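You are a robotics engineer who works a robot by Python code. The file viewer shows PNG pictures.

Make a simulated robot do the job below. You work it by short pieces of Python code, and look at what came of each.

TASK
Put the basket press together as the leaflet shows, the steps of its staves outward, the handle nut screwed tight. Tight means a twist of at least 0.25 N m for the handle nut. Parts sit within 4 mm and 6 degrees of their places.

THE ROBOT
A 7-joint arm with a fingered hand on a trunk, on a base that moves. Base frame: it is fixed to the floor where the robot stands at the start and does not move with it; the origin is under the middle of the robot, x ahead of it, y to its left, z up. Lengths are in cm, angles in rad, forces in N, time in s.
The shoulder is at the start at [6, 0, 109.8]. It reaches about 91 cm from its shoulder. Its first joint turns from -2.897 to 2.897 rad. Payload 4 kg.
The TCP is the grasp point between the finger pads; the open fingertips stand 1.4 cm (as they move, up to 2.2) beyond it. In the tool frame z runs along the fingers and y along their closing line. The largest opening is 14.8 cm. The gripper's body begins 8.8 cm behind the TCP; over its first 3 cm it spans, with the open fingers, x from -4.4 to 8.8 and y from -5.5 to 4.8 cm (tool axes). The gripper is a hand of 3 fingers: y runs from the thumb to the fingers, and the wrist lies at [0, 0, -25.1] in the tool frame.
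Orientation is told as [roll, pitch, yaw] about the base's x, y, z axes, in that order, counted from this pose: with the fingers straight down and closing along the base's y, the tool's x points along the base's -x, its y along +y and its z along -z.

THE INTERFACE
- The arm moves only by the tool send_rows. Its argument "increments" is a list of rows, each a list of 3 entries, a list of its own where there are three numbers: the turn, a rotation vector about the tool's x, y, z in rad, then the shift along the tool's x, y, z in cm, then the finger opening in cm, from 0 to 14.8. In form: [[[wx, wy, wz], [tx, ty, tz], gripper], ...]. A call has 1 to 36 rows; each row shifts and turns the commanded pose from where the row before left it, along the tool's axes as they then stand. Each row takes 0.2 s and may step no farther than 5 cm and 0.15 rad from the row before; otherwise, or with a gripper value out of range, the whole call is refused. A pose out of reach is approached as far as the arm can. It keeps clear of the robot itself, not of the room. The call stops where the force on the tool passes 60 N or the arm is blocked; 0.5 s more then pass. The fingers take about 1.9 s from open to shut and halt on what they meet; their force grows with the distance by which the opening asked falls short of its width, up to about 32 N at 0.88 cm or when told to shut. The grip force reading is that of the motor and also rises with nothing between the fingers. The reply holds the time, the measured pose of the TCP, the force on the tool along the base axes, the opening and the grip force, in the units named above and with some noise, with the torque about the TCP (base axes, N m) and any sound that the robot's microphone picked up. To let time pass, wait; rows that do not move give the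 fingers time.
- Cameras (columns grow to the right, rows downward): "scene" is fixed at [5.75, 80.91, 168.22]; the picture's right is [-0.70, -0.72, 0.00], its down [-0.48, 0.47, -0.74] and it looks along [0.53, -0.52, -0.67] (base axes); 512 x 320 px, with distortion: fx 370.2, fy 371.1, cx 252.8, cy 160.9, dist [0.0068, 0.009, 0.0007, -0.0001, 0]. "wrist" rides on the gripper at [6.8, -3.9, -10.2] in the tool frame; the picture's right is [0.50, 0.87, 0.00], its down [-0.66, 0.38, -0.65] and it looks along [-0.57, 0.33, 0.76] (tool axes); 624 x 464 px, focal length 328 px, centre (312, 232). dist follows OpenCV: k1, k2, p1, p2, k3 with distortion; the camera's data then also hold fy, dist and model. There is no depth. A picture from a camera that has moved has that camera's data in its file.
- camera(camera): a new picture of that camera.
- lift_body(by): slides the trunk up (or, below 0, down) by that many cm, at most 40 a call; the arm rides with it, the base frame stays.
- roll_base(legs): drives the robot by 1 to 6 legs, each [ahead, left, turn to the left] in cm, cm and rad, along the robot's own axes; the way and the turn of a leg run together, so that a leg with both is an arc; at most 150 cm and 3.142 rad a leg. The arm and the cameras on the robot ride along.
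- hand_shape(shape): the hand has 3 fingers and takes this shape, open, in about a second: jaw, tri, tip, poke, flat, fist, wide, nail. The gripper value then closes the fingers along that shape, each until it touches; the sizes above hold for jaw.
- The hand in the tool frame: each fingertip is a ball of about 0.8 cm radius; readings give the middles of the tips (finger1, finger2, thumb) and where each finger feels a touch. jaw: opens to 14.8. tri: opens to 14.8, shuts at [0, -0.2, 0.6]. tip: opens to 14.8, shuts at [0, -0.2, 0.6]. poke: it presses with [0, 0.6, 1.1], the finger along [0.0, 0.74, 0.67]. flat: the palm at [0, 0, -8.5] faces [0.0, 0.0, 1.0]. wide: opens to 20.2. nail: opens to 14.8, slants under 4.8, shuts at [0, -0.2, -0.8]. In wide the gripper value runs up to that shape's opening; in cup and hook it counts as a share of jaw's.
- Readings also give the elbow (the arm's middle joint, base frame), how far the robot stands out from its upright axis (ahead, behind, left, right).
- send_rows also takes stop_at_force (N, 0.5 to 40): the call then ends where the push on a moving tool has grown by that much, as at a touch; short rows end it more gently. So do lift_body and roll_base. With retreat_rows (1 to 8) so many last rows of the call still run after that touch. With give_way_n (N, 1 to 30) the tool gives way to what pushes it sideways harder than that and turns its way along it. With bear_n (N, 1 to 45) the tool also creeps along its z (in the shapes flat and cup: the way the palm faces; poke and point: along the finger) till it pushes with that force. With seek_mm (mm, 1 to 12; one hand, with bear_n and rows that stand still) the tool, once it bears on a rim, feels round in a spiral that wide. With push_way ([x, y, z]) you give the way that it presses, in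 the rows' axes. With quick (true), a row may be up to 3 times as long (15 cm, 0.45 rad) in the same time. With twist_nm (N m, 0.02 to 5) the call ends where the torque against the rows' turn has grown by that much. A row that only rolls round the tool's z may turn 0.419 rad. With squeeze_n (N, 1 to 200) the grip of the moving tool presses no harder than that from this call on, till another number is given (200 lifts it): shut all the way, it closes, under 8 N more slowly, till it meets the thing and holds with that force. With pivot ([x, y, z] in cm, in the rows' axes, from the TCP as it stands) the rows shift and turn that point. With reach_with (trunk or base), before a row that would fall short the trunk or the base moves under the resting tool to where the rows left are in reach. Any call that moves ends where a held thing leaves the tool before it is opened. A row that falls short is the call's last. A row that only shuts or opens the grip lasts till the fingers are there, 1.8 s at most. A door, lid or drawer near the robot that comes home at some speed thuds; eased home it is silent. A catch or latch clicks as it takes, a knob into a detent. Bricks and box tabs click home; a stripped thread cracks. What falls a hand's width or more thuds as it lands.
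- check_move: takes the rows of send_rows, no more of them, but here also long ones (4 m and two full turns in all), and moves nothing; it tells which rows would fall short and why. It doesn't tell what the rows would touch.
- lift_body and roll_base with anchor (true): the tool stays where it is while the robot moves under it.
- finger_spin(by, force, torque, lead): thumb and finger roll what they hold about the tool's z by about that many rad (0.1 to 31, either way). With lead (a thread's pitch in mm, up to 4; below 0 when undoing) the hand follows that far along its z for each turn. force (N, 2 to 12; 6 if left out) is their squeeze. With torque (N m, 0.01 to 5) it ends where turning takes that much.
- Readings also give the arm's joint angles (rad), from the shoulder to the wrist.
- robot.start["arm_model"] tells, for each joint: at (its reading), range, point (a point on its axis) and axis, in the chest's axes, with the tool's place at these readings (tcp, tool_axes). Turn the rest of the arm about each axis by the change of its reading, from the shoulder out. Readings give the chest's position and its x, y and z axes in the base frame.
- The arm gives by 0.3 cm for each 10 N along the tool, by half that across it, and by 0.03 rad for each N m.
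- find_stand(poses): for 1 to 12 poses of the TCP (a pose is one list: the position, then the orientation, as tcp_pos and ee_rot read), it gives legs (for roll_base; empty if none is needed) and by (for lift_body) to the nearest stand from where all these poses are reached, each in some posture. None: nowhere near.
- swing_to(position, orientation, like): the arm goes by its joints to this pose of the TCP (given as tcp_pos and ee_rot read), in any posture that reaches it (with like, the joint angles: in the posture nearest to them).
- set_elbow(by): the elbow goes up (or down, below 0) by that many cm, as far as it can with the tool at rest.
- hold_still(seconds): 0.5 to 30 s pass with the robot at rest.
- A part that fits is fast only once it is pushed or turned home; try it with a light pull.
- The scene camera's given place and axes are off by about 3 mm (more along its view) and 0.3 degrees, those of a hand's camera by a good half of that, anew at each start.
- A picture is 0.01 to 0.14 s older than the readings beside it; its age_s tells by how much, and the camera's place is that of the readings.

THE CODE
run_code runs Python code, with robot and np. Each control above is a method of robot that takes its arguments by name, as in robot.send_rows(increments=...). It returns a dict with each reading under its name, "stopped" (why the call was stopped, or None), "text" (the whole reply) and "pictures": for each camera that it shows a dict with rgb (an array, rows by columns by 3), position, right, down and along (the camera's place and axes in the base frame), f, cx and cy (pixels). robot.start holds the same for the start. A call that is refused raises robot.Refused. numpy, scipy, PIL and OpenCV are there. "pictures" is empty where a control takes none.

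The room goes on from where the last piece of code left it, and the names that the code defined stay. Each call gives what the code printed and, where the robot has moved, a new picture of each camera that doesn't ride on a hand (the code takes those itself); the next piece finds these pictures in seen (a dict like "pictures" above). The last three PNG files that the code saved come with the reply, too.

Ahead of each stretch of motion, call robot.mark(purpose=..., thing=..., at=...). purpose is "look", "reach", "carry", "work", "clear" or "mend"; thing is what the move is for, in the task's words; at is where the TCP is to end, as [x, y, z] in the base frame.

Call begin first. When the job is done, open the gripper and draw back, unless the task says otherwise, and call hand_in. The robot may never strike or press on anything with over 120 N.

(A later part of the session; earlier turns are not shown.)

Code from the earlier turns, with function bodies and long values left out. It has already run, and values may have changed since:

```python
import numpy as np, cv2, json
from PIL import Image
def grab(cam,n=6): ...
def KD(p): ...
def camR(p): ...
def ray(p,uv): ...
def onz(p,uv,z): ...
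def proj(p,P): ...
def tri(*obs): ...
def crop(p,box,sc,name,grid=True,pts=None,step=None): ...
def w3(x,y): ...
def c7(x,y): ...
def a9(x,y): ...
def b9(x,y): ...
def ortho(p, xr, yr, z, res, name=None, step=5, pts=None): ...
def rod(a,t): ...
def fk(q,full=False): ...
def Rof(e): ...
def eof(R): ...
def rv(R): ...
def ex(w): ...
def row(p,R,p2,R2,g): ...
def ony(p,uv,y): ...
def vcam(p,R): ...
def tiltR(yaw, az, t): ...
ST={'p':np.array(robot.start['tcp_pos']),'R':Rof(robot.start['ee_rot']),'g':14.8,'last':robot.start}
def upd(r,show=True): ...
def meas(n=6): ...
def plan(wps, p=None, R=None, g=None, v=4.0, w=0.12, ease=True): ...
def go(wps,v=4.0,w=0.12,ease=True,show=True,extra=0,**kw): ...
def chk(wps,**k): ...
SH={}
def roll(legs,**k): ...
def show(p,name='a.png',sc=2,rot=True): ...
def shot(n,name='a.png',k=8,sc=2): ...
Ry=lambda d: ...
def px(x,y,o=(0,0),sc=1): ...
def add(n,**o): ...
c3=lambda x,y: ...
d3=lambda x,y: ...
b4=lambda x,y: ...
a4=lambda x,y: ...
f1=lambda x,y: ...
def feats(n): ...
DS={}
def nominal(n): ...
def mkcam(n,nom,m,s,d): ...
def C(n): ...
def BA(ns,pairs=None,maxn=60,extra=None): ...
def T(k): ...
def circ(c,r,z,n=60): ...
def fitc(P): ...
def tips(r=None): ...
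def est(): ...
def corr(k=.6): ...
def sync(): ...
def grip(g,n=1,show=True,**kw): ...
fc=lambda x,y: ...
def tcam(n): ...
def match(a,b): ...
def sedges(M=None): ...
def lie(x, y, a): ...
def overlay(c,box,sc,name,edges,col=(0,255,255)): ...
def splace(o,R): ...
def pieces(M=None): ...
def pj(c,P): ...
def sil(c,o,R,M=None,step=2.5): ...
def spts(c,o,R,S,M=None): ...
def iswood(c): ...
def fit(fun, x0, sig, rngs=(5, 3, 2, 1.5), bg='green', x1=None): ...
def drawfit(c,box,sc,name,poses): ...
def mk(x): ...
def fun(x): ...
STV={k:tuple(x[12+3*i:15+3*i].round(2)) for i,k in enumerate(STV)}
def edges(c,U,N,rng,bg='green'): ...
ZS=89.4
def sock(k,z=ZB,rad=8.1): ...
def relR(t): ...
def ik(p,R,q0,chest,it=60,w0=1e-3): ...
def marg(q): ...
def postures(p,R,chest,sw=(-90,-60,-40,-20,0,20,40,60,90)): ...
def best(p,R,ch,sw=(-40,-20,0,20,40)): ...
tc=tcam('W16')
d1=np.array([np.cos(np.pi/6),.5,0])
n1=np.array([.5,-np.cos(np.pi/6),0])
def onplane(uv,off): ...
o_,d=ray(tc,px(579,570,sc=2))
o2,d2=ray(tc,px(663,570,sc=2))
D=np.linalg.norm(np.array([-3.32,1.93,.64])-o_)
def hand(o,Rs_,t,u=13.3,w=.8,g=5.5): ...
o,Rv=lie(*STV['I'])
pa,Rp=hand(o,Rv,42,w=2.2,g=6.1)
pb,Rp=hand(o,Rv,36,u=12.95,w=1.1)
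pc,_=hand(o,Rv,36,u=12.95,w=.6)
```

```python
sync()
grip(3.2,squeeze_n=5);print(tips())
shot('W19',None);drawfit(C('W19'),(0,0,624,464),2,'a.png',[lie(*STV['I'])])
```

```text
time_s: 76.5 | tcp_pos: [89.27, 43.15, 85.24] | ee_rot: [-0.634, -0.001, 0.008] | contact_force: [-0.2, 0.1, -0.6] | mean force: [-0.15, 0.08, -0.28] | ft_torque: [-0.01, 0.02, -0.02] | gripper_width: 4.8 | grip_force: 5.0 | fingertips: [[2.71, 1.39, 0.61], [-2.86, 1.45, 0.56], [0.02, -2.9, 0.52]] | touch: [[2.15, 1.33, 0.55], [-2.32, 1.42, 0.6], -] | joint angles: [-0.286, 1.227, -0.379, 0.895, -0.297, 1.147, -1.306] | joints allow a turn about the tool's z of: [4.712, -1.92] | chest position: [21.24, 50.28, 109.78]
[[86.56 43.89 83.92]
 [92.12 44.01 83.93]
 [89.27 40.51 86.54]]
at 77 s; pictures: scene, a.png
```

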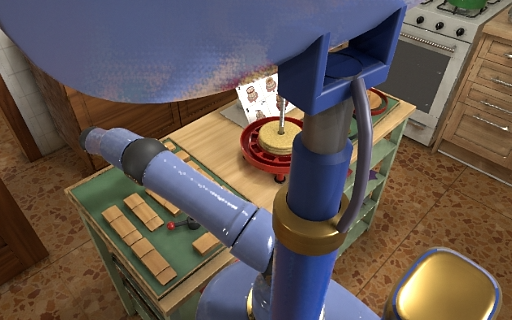

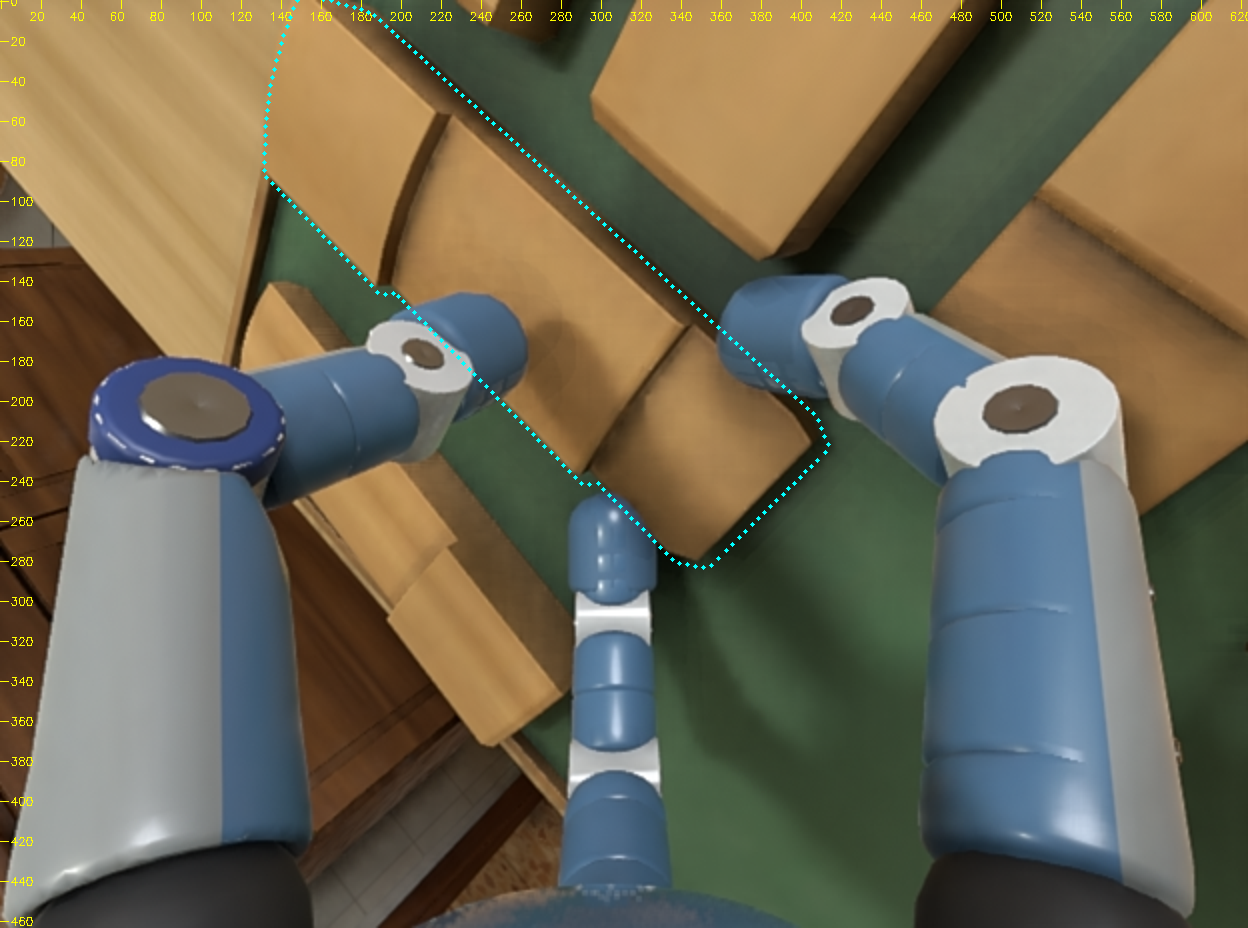

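```python
sync()
robot.mark(purpose='carry',thing='stave',at=[58,7.6,100])
p0=ST['p'].copy();e_=Rv[:,0];U=12.9
def arc(a): a=np.radians(a);return p0+e_*U*(np.cos(a)-1)+np.array([0,0,U*np.sin(a)])
go([(arc(12),None,None),(arc(25),None,None),(arc(35),None,None)],v=1.5);print(tips())
shot('W20')
```

```text
time_s: 81.0 | tcp_pos: [89.36, 40.88, 92.82] | ee_rot: [-0.632, -0.001, 0.008] | contact_force: [0.3, -0.5, 0.8] | ft_torque: [0.01, 0.0, 0.0] | gripper_width: 3.37 | grip_force: 0.1 | fingertips: [[2.07, 1.13, 0.63], [-2.09, 1.19, 0.6], [-0.02, -2.55, 0.56]] | joint angles: [-0.251, 1.098, -0.38, 0.915, -0.314, 1.215, -1.396] | joints allow a turn about the tool's z of: [4.887, -1.745] | chest position: [21.24, 50.28, 109.78]
[[87.29 41.4  91.64]
 [91.45 41.5  91.63]
 [89.4  38.49 93.87]]
at 81 s; pictures: scene, a.png
```

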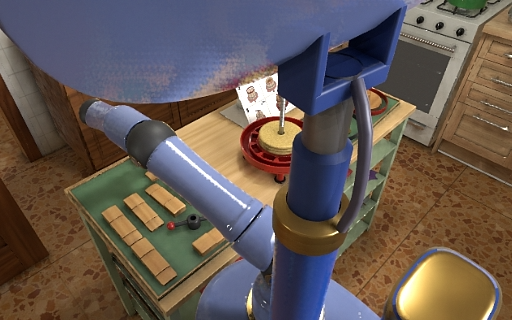

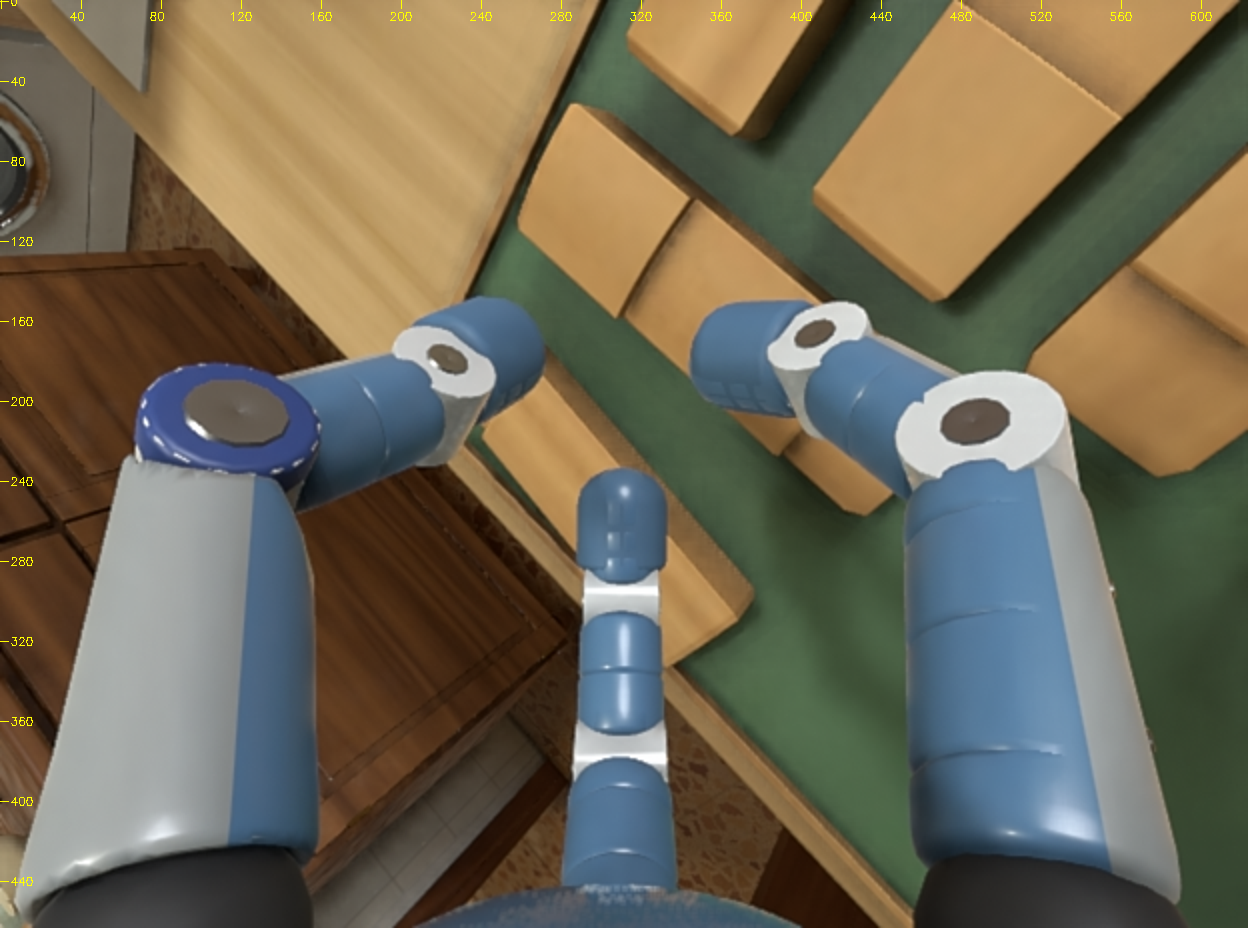

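```python
for n in ('W17','W18','W19','W20'):
    x,sd,k,m=fit(lambda x:[(C(n),*lie(*x),None)],STV['I'],[.5,.5,2],rngs=(8,5,3,2,1.5));print(n,x.round(2),sd.round(2),k,m)
STV['I']=tuple(x)
def pose6(x,o,R): return o+x[:3],ex(x[3:])@R
for n in ('W18','W19'):
    x,sd,k,m=fit(lambda x:[(C(n),*pose6(x,o,Rv),None)],np.zeros(6),[.3,.3,.05,.03,.03,.03],rngs=(8,5,3,2,1.5));print(n,x.round(3),sd.round(3),k,m)
    p_,R_=nominal(n);print((p_).round(2),DS.get(n))
crop(SH['W19'],(260,100,460,300),6,'a.png');crop(SH['W18'],(260,100,460,300),6,'b.png')
```

```text
W17 [89.66 31.33 90.34] [0.01 0.01 0.09] 218 0.17496365538144765
W18 [89.59 31.43 90.25] [0.01 0.01 0.09] 236 0.28196495463933297
W19 [89.55 31.09 90.51] [0.01 0.01 0.09] 218 0.19087366171440057
W20 [89.75 31.37 91.15] [0.02 0.02 0.13] 172 0.1609644580679411
W18 [-0.037  0.067 -0.009 -0.006  0.014 -0.007] [0.033 0.012 0.041 0.008 0.025 0.004] 237 0.15986859824238375
[89.46 43.3  85.25] None
W19 [-0.08  -0.264 -0.008  0.007  0.014  0.003] [0.033 0.011 0.041 0.008 0.023 0.004] 218 0.16355135538144916
[89.31 43.17 85.21] None
at 81 s; pictures: a.png, b.png
```

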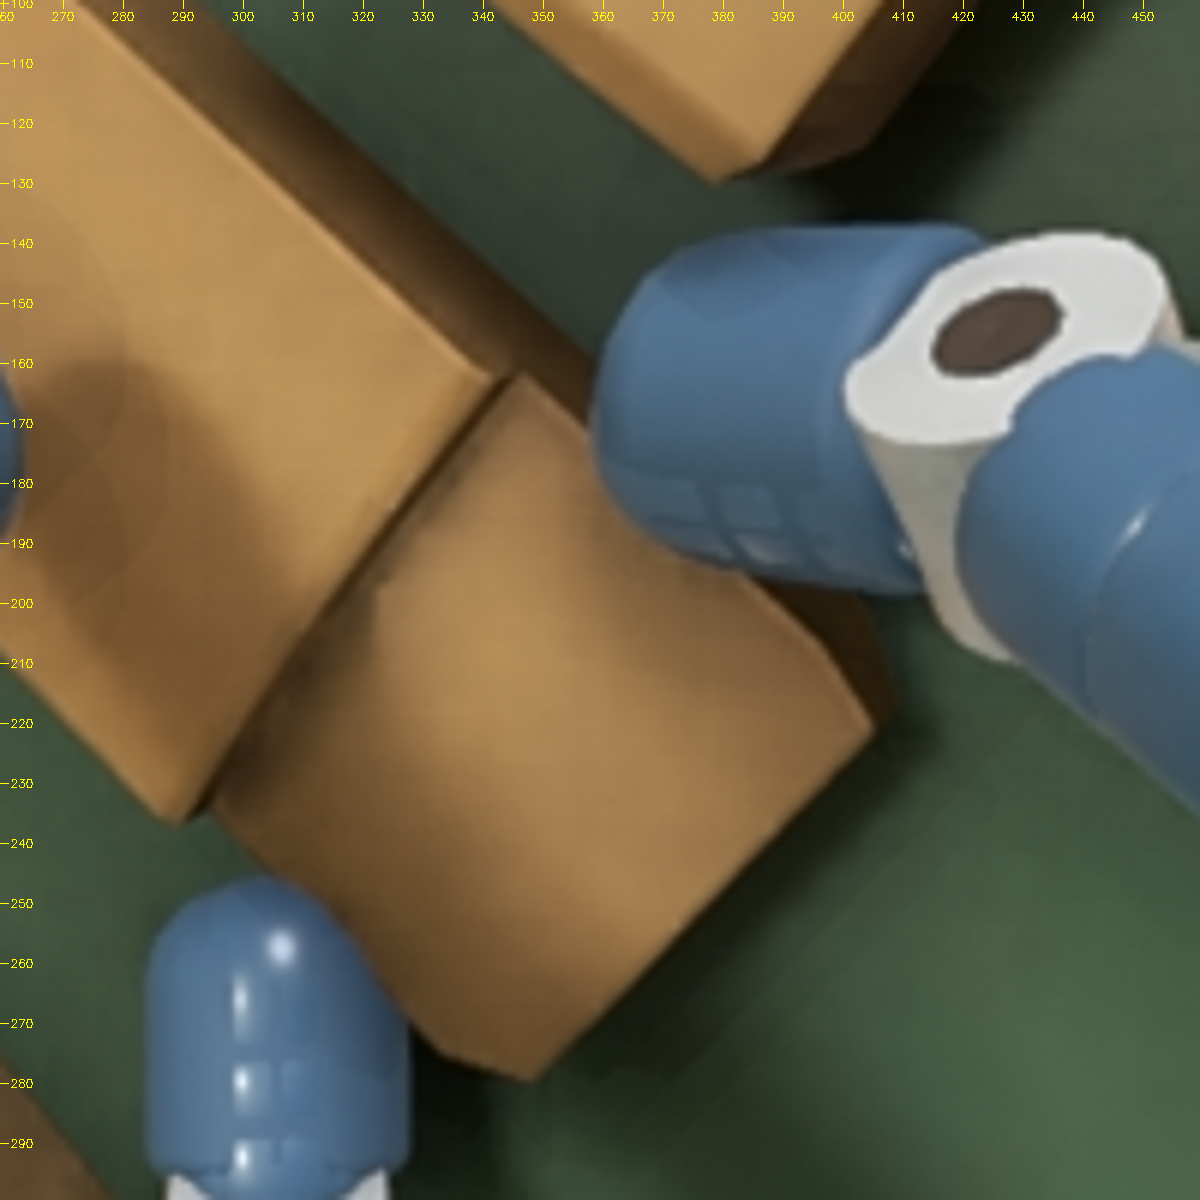

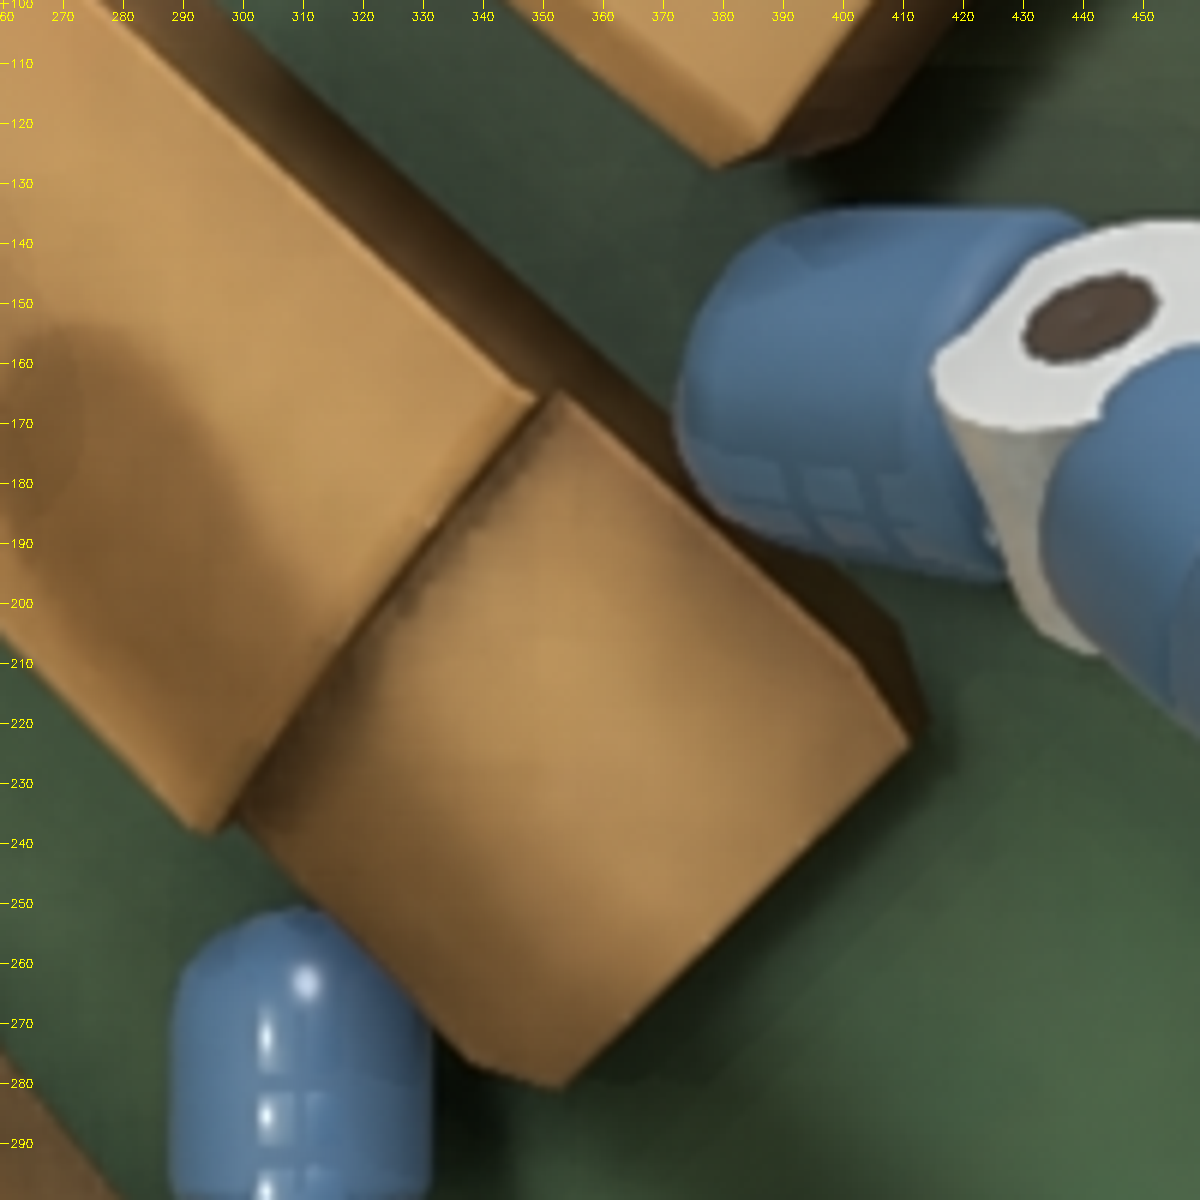

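```python
robot.mark(purpose='mend',thing='stave',at=[89.7,43.3,85])
sync()
o,Rv=lie(*STV['I'])
pa,Rp=hand(o,Rv,30,u=12.8,w=3,g=6.0);pb,_=hand(o,Rv,30,u=12.85,w=1.4,g=5.7);pc,_=hand(o,Rv,30,u=12.85,w=.45)
go([(pa,Rp,6.0)],v=2.5,show=False);corr()
go([(pb,Rp,5.7),(pc,Rp,5.5)],v=.4,stop_at_force=4);print(tips())
shot('W21',None);drawfit(C('W21'),(0,0,624,464),2,'a.png',[lie(*STV['I'])])
```

```text
time_s: 84.7 | tcp_pos: [89.36, 43.19, 85.12] | ee_rot: [-0.523, -0.001, 0.018] | contact_force: [-0.4, 0.8, 2.2] | ft_torque: [0.03, -0.03, 0.04] | gripper_width: 5.53 | grip_force: 0.1 | fingertips: [[3.05, 1.75, 0.59], [-3.12, 1.67, 0.59], [0.08, -3.5, 0.59]] | touch: [-, [-2.84, 2.0, 1.58], -] | joint angles: [-0.223, 1.183, -0.311, 0.922, -0.26, 1.11, -1.372] | joints allow a turn about the tool's z of: [4.887, -1.745] | chest position: [21.23, 50.28, 109.78] | stopped in row 8: the force on the tool changed by as much as was asked; the commanded pose now lies on the row's line, as far along as the tool got
STOPPED stopped in row 8: the force on the tool changed by as much as was asked; the commanded pose now lies on the row's line, as far along as the tool got
[[86.29 44.36 83.73]
 [92.46 44.4  83.78]
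 [89.34 39.86 86.36]]
at 85 s; pictures: scene, a.png
```

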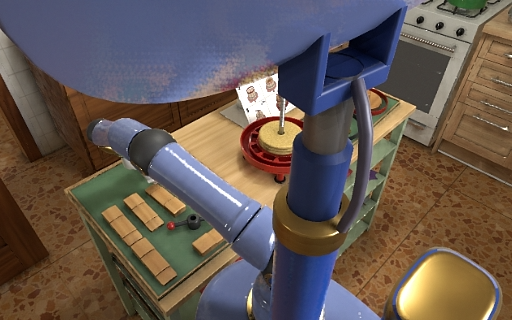

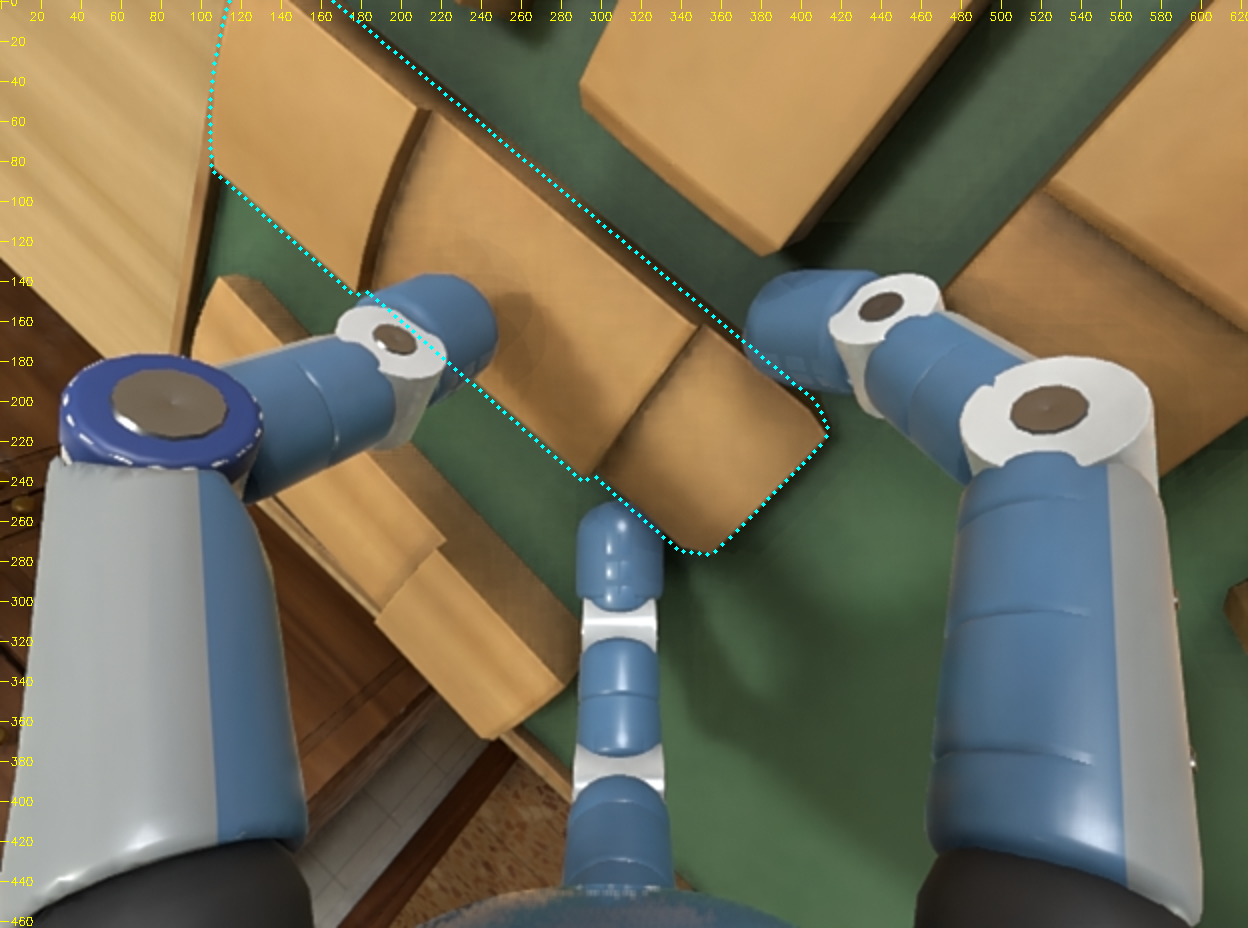

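```python
sync();p0=ST['p'].copy()
go([(p0+[0.1,0.1,-.25],None,3.2)],squeeze_n=12,extra=2);print(tips())
shot('W22',None);drawfit(C('W22'),(200,60,500,320),4.5,'a.png',[lie(*STV['I'])])
for n in ('W21','W22'):
    x,sd,k,m=fit(lambda x:[(C(n),*pose6(x,o,Rv),None)],np.zeros(6),[.3,.3,.3,.03,.003,.03],rngs=(8,5,3,2,1.5));print(n,x.round(3),sd.round(3),k,m,nominal(n)[0].round(2))
```

```text
time_s: 85.7 | tcp_pos: [89.53, 43.2, 84.76] | ee_rot: [-0.523, -0.001, 0.018] | contact_force: [-0.1, -0.3, 0.0] | mean force: [0.12, 0.65, 1.8] | ft_torque: [0.0, 0.02, 0.0] | gripper_width: 4.57 | grip_force: 11.8 | fingertips: [[2.83, 1.05, 0.37], [-2.75, 0.96, 0.35], [-0.01, -1.99, 0.05]] | touch: [[2.18, 0.97, 0.44], [-2.2, 0.99, 0.48], -] | joint angles: [-0.223, 1.19, -0.311, 0.92, -0.26, 1.105, -1.368] | joints allow a turn about the tool's z of: [4.887, -1.745] | chest position: [21.24, 50.27, 109.78]
[[86.69 43.87 83.91]
 [92.27 43.91 83.98]
 [89.57 41.45 85.71]]
W21 [-0.109  0.008  0.045 -0.006  0.    -0.001] [0.029 0.011 0.052 0.006 0.003 0.004] 241 0.150399788026631 [89.45 43.15 85.13]
W22 [-0.038 -0.416  0.098  0.002  0.    -0.01 ] [0.031 0.011 0.052 0.007 0.003 0.004] 223 0.1520040828474602 [89.57 43.2  84.78]
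at 86 s; pictures: scene, a.png
```

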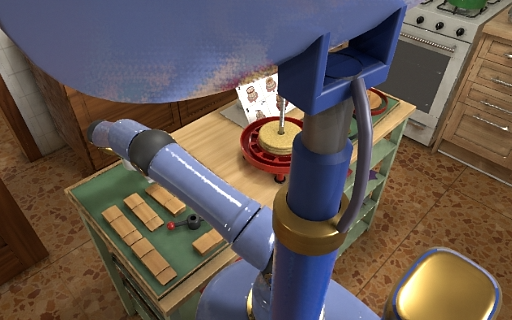

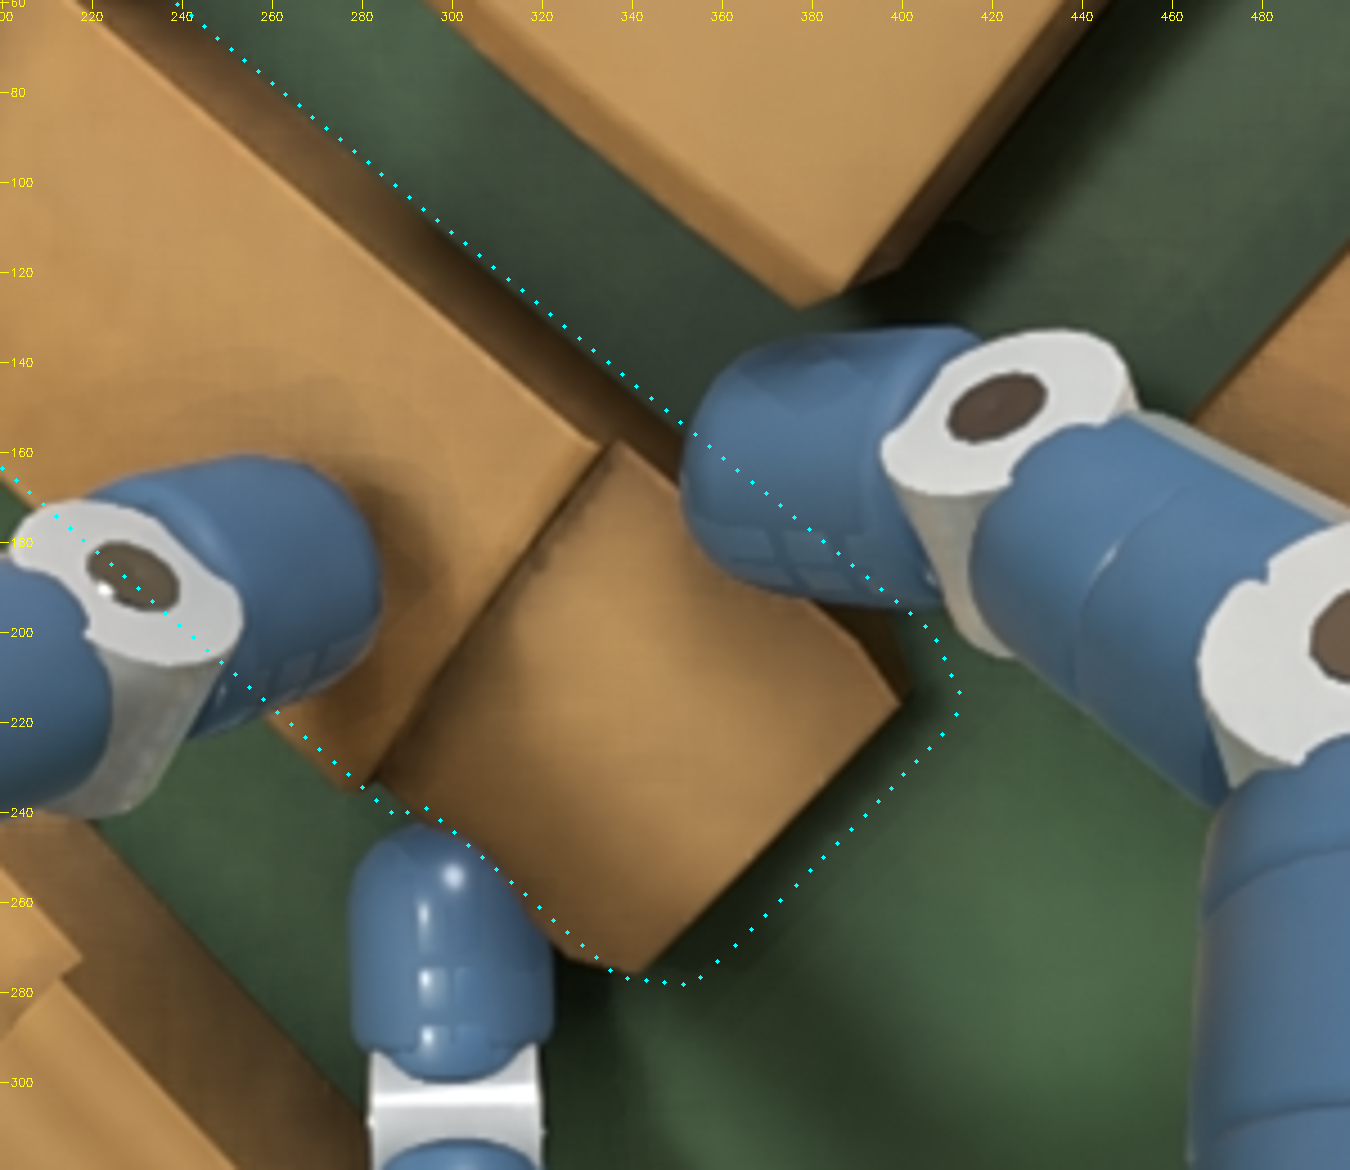

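```python
robot.mark(purpose='carry',thing='stave',at=[58,7.6,100])
p0=ST['p'].copy();e_=Rv[:,0]
go([(arc(10),None,None)],v=1.2);print(tips())
shot('W23',k=2)
```

```text
time_s: 87.4 | tcp_pos: [89.45, 42.94, 86.97] | ee_rot: [-0.521, -0.001, 0.018] | contact_force: [0.4, 0.6, 0.3] | ft_torque: [0.01, 0.0, 0.05] | gripper_width: 4.49 | grip_force: 11.7 | fingertips: [[2.83, 1.05, 0.37], [-2.75, 0.96, 0.35], [-0.01, -1.99, 0.05]] | touch: [[2.21, 1.06, 0.39], [-2.25, 1.0, 0.35], -] | joint angles: [-0.22, 1.15, -0.309, 0.929, -0.264, 1.129, -1.388] | joints allow a turn about the tool's z of: [4.887, -1.745] | chest position: [21.25, 50.27, 109.78]
[[86.61 43.62 86.12]
 [92.19 43.65 86.19]
 [89.49 41.19 87.92]]
at 88 s; pictures: scene, a.png
```

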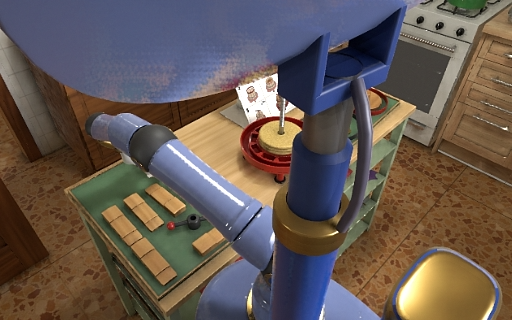

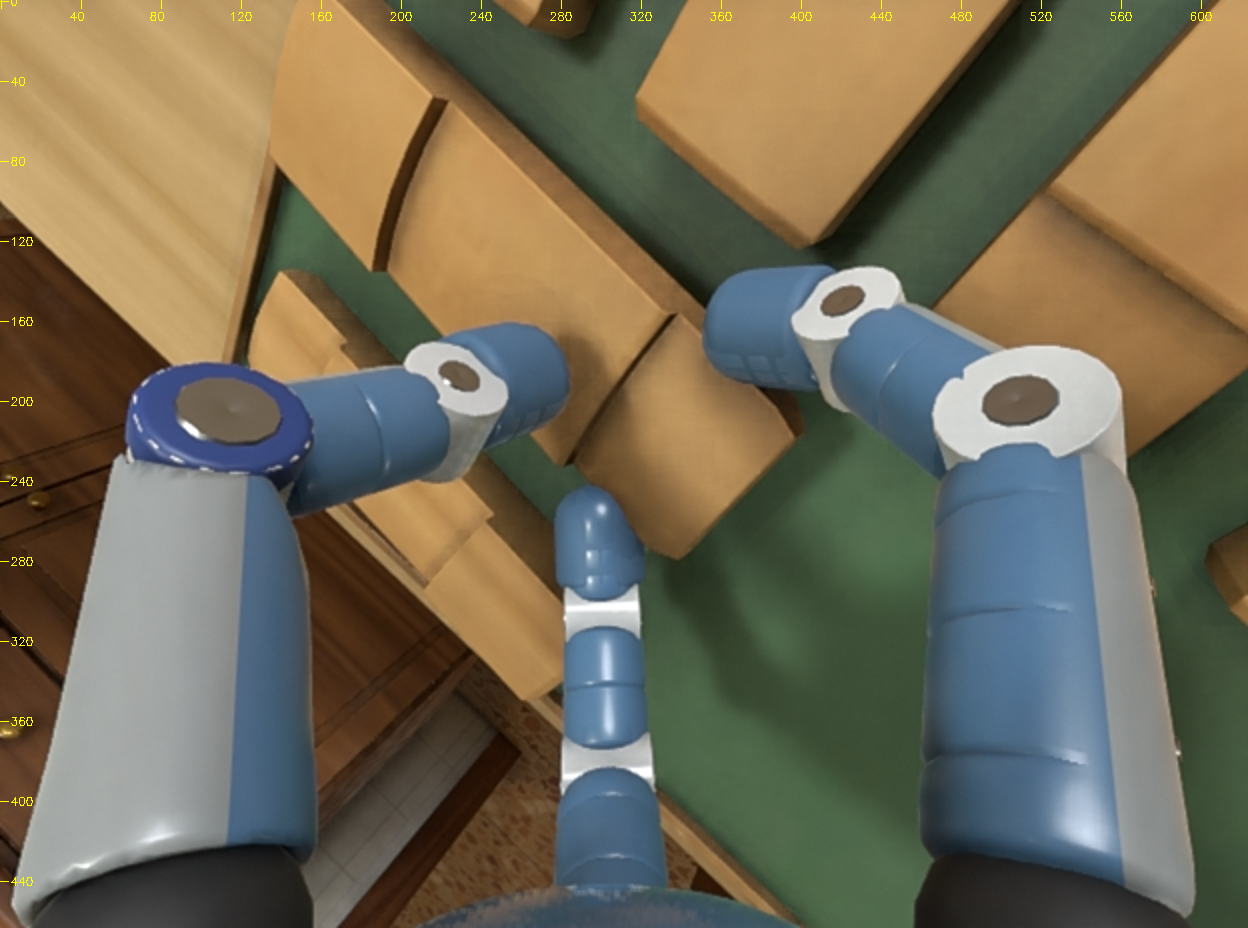

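```python
def inhand(x):
    # x: t (deg), u, w, v offset, twist about tool z (rad), tilt about tool y (rad), pinch y, pinch z -> stave pose in tool frame
    Rt=ex([0,x[5],x[4]])@relR(x[0]).T
    return np.array([x[3],x[6],x[7]])-Rt@[x[1],0,x[2]],Rt
def fit_hand(n,t0,u0=12.9,w0=.8,bg='any',st=8,rngs=(8,5,3,2,1.5),name='a.png',x1=None):
    c=tcam(n);tc_=np.array([t for t in ST['last']['fingertips'][:2]]).mean(0)
    def f(x): return [(c,*inhand(np.r_[x,tc_[1:]]),None)]
    x,sd,k,m=fit(f,[t0,u0,w0,tc_[0],0,0],[st,.4,.25,.08,.04,.04],rngs=rngs,bg=bg,x1=x1);x=np.r_[x,tc_[1:]]
    print('t,u,w,v,twist,tilt',x.round(3),sd.round(3),k,round(m,2))
    if name: drawfit(c,(0,0,624,464),2,name,[inhand(x)])
    return x
for n,t in (('W22',30),('W23',40)):
    x=fit_hand(n,t,bg='green')
```

```text
t,u,w,v,twist,tilt [30.28  12.948  0.769  0.005 -0.004  0.018  1.005  0.36 ] [0.428 0.013 0.099 0.044 0.015 0.022] 222 0.16
t,u,w,v,twist,tilt [40.457 13.008  0.754  0.115  0.008 -0.016  1.005  0.36 ] [0.433 0.013 0.092 0.038 0.019 0.022] 206 0.21
at 88 s; pictures: a.png
```

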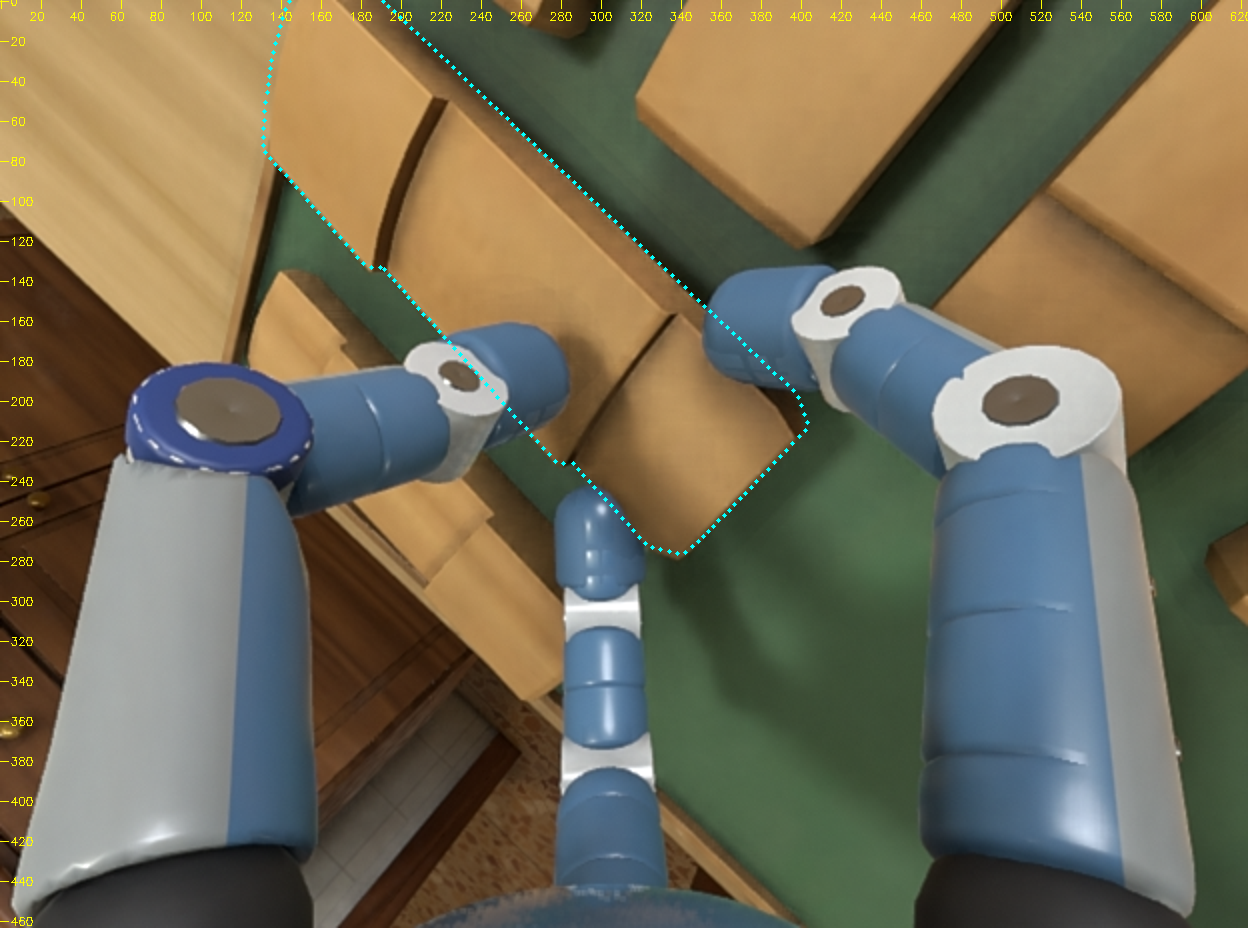

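```python
PG=np.array([0,1.0,.36])
def raise_wp(pin0,Rv,U,a,th,w=.78,dz=0):
    # pinch point after the stave has turned by a about its thick lower edge; hand lean th
    e=Rv[:,0];a=np.radians(a);Ue=U-.2
    P=pin0+e*(Ue*(np.cos(a)-1)-w*np.sin(a))+np.array([0,0,Ue*np.sin(a)+w*(np.cos(a)-1)+dz]);R=Rv@relR(th)
    return (P-R@PG,R,None)
pin0=p0+ST['R']@PG
go([raise_wp(pin0,Rv,13,a,th) for a,th in ((25,26),(40,20),(55,13))],v=2);print(tips())
shot('W24',None,k=2);x=fit_hand('W24',68,bg='green')
```

```text
time_s: 91.3 | tcp_pos: [89.81, 36.86, 94.68] | ee_rot: [-0.227, 0.0, 0.022] | contact_force: [0.5, 0.0, -1.0] | ft_torque: [0.02, -0.02, -0.01] | gripper_width: 4.49 | grip_force: 11.8 | fingertips: [[2.83, 1.05, 0.37], [-2.75, 0.96, 0.35], [-0.01, -1.99, 0.05]] | touch: [[2.19, 0.94, 0.39], [-2.2, 0.93, 0.35], -] | joint angles: [0.063, 1.031, -0.148, 0.806, -0.103, 1.274, -1.705] | joints allow a turn about the tool's z of: [5.061, -1.396] | chest position: [21.25, 50.27, 109.78]
[[86.96 37.74 94.08]
 [92.54 37.78 94.12]
 [89.86 34.91 95.08]]
t,u,w,v,twist,tilt [67.282 13.017  0.809  0.104  0.009 -0.011  1.005  0.36 ] [0.445 0.068 0.083 0.048 0.021 0.009] 112 0.46
at 91 s; pictures: scene, a.png
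```

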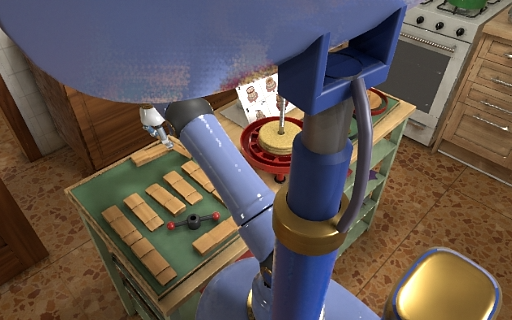

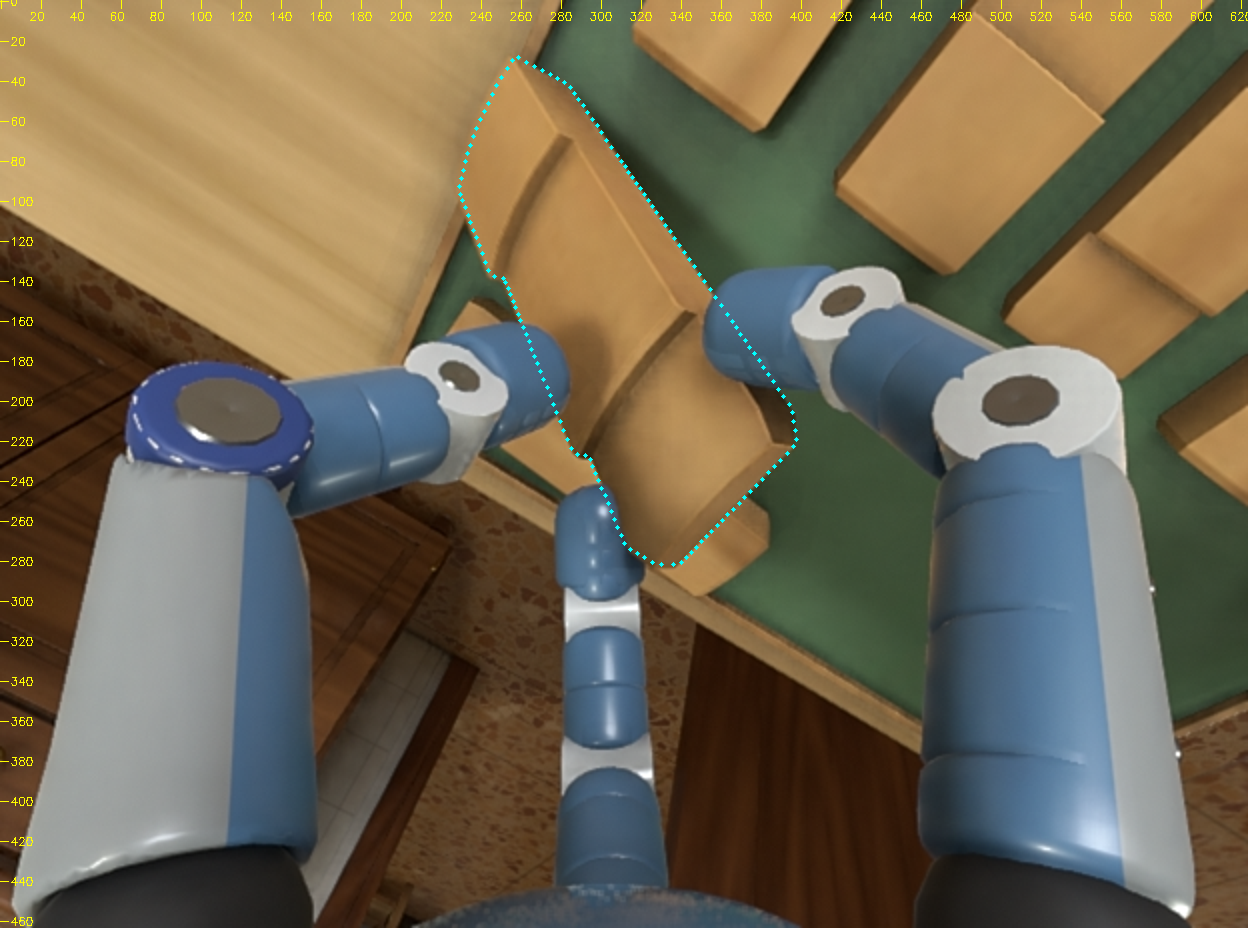

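```python
def tohand(x,o,Rw):
    ot,Rt=inhand(x);R=Rw@Rt.T;return o-R@ot,R
def upright(pos,phi,zb):
    a=np.radians(phi);n=np.array([np.cos(a),np.sin(a),0]);e=np.array([0,0,1.]);return np.array([pos[0],pos[1],zb]),np.c_[e,np.cross(n,e),n]
xh=np.array([69,13.0,.8,.08,0,0,1.0,.36])
w=[raise_wp(pin0,Rv,13,75,-6,dz=.8),(*tohand(xh,*upright((88,32),-92,86.5)),None),(*tohand(xh,*upright((74,26),-125,91.5)),None),(*tohand(xh,*upright((59,14),-168,91.8)),None),(*tohand(xh,*sock(5,91.0,8.4)),None)]
chk(w,v=3.2,w=.1)
```

```text
23 would fall short: row 4, 5, 6 (row 4: the arm is stretched; short by 0.6 cm and 0.035 rad; another posture of the arm reaches the last pose; with reach_with the robot looks for a place from which the rows are in reach)
fingertips at the last pose, as now bent (base frame): [[58.9, 10.2, 103.8], [58.8, 4.7, 103.8], [56.0, 7.5, 103.0]]
at 94 s; pictures: scene
```

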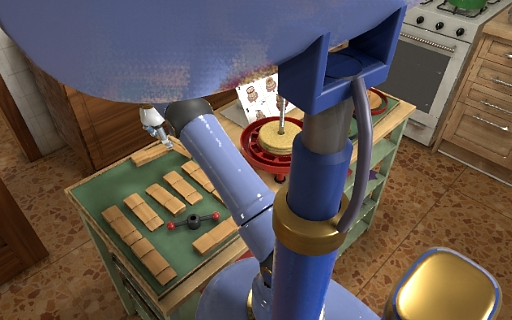

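```python
w1=raise_wp(pin0,Rv,13,68,2,dz=2.0)
w=[(w1[0]+[-.8,0,0],w1[1],None),(*tohand(xh,*upright((83,32),-100,88)),None),(*tohand(xh,*upright((72,25),-128,91.5)),None),(*tohand(xh,*upright((59,14),-168,91.8)),None),(*tohand(xh,*sock(5,91.0,8.4)),None)]
rows=plan(w,v=3.2,w=.1)[0];r=robot.check_move(increments=rows);print(r['text'])
if 'every row' in r['text']:
    go(w,v=3.2,w=.1);print(tips())
    shot('W25',None,k=2);x=fit_hand('W25',69)
```

```text
every row is in reach
fingertips at the last pose, as now bent (base frame): [[58.9, 10.2, 103.8], [58.8, 4.7, 103.7], [55.9, 7.5, 102.9]]
time_s: 100.8 | tcp_pos: [57.81, 7.27, 103.74] | ee_rot: [0.37, 0.0, -1.584] | contact_force: [-0.3, 0.5, -0.8] | ft_torque: [0.02, -0.01, 0.0] | gripper_width: 4.45 | grip_force: 12.0 | fingertips: [[2.83, 1.05, 0.37], [-2.67, 0.9, 0.41], [-0.01, -1.99, 0.05]] | touch: [[2.22, 0.99, 0.4], [-2.17, 0.84, 0.38], -] | joint angles: [0.904, 0.445, -0.264, 1.611, 0.536, 1.0, -1.396] | joints allow a turn about the tool's z of: [4.712, -1.745] | chest position: [21.23, 50.26, 109.76]
[[ 58.96  10.09 103.77]
 [ 58.76   4.59 103.68]
 [ 55.97   7.28 102.97]]
t,u,w,v,twist,tilt [65.752 13.016  0.799  0.034  0.001 -0.026  0.975  0.39 ] [0.341 0.037 0.055 0.034 0.013 0.006] 142 0.24
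at 101 s; pictures: scene, a.png
```

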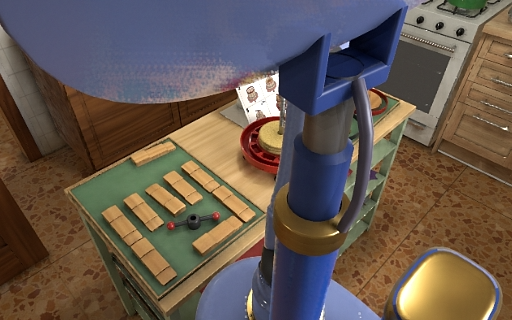

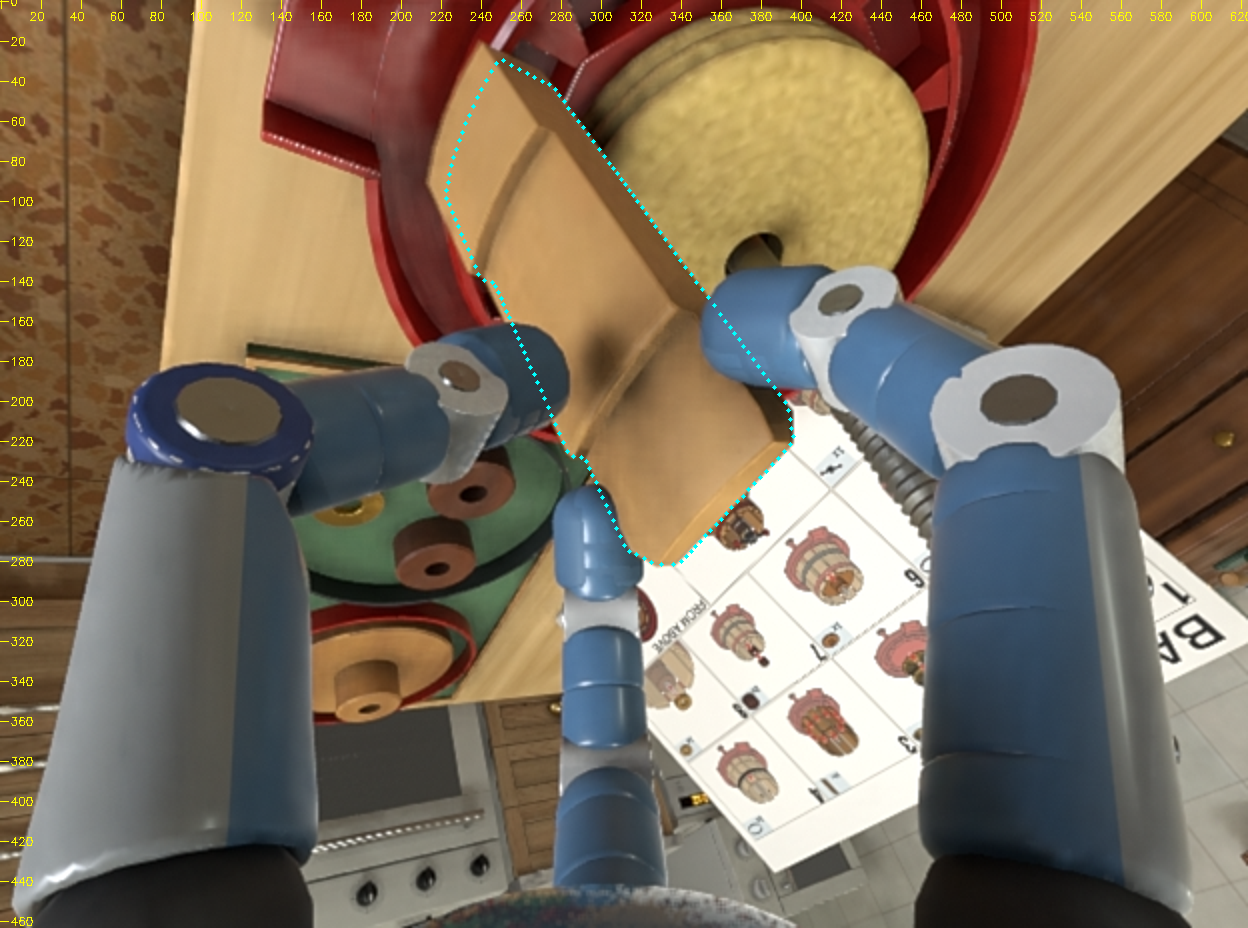

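```python
def score(c,o,R):
    S=sil(c,o,R,step=2);U=spts(c,o,R,S);d,ok=edges(c,U,S[:,3:5],1.5,'any');return int((ok&(abs(d)<.7)).sum())
def fit_hand(n,t0,u0=13.0,w0=.8,name='a.png',dts=(-8,-6,-4,-2,0,2,4,6),tilts=(0,),k=None):
    c=tcam(n);tc_=np.array(ST['last']['fingertips'][:2]).mean(0)
    def f(x): return [(c,*inhand(np.r_[x,tc_[1:]]),None)]
    out=[]
    for dt in dts:
      for tl in tilts:
        x0=[t0+dt,u0,w0,tc_[0]+.03,0,tl]
        x,sd,kk,m=fit(f,[t0+dt,u0,w0,tc_[0]+.03,0,0],[8,.4,.2,.08,.025,.04],rngs=(5,3,2,1.5),bg='any',x1=x0);out.append((score(*f(x)[0][:3]),x,sd,m))
    out.sort(key=lambda a:-a[0]);s,x,sd,m=out[0];x=np.r_[x,tc_[1:]]
    print('t,u,w,v,twist,tilt',x.round(3),sd.round(3),[(a[0],round(float(a[1][0]),1)) for a in out[:5]],round(m,2))
    if name:
        drawfit(c,(150,0,450,300),4,name,[inhand(x)])
        if k is not None:
            im=np.array(Image.open(name))
            for kk in (k-1,k,k+1):
                for u,v in pj(C(n),sockpts(kk)): cv2.circle(im,(int((u-150+.5)*4),int((v+.5)*4)),1,(255,255,0),-1)
            Image.fromarray(im).save(name)
    return x
def sockpts(k):
    o,R=sock(k,ZS,0);v=np.linspace(-2.24,2.24,14);ro=np.sqrt(10.2**2-v**2);s=np.linspace(8,ro[0],7)
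    return o+np.r_[np.c_[0*v,v,0*v+8],np.c_[0*v,v,ro],np.c_[0*s,0*s+2.24,s],np.c_[0*s,0*s-2.24,s]]@R.T
def report(x,k):
    p,R=est();ot,Rt=inhand(x);o=p+R@ot;Rw=R@Rt;os_,Rs_=sock(k)
    print('foot in socket frame (up,side,out)',(Rs_.T@(o-os_)).round(2),'turn (about up,side,out) deg',np.degrees(rv(Rs_.T@Rw)).round(1))
x=fit_hand('W25',65,k=5);report(x,5)
```

```text
t,u,w,v,twist,tilt [62.804 13.008  0.745  0.088 -0.001 -0.008  0.975  0.39 ] [0.209 0.031 0.052 0.033 0.009 0.004] [(204, 62.8), (202, 62.8), (201, 62.8), (201, 62.9), (200, 63.0)] 0.24
foot in socket frame (up,side,out) [ 3.75 -0.38  1.67] turn (about up,side,out) deg [0.  6.1 0.4]
at 103 s; pictures: a.png
```

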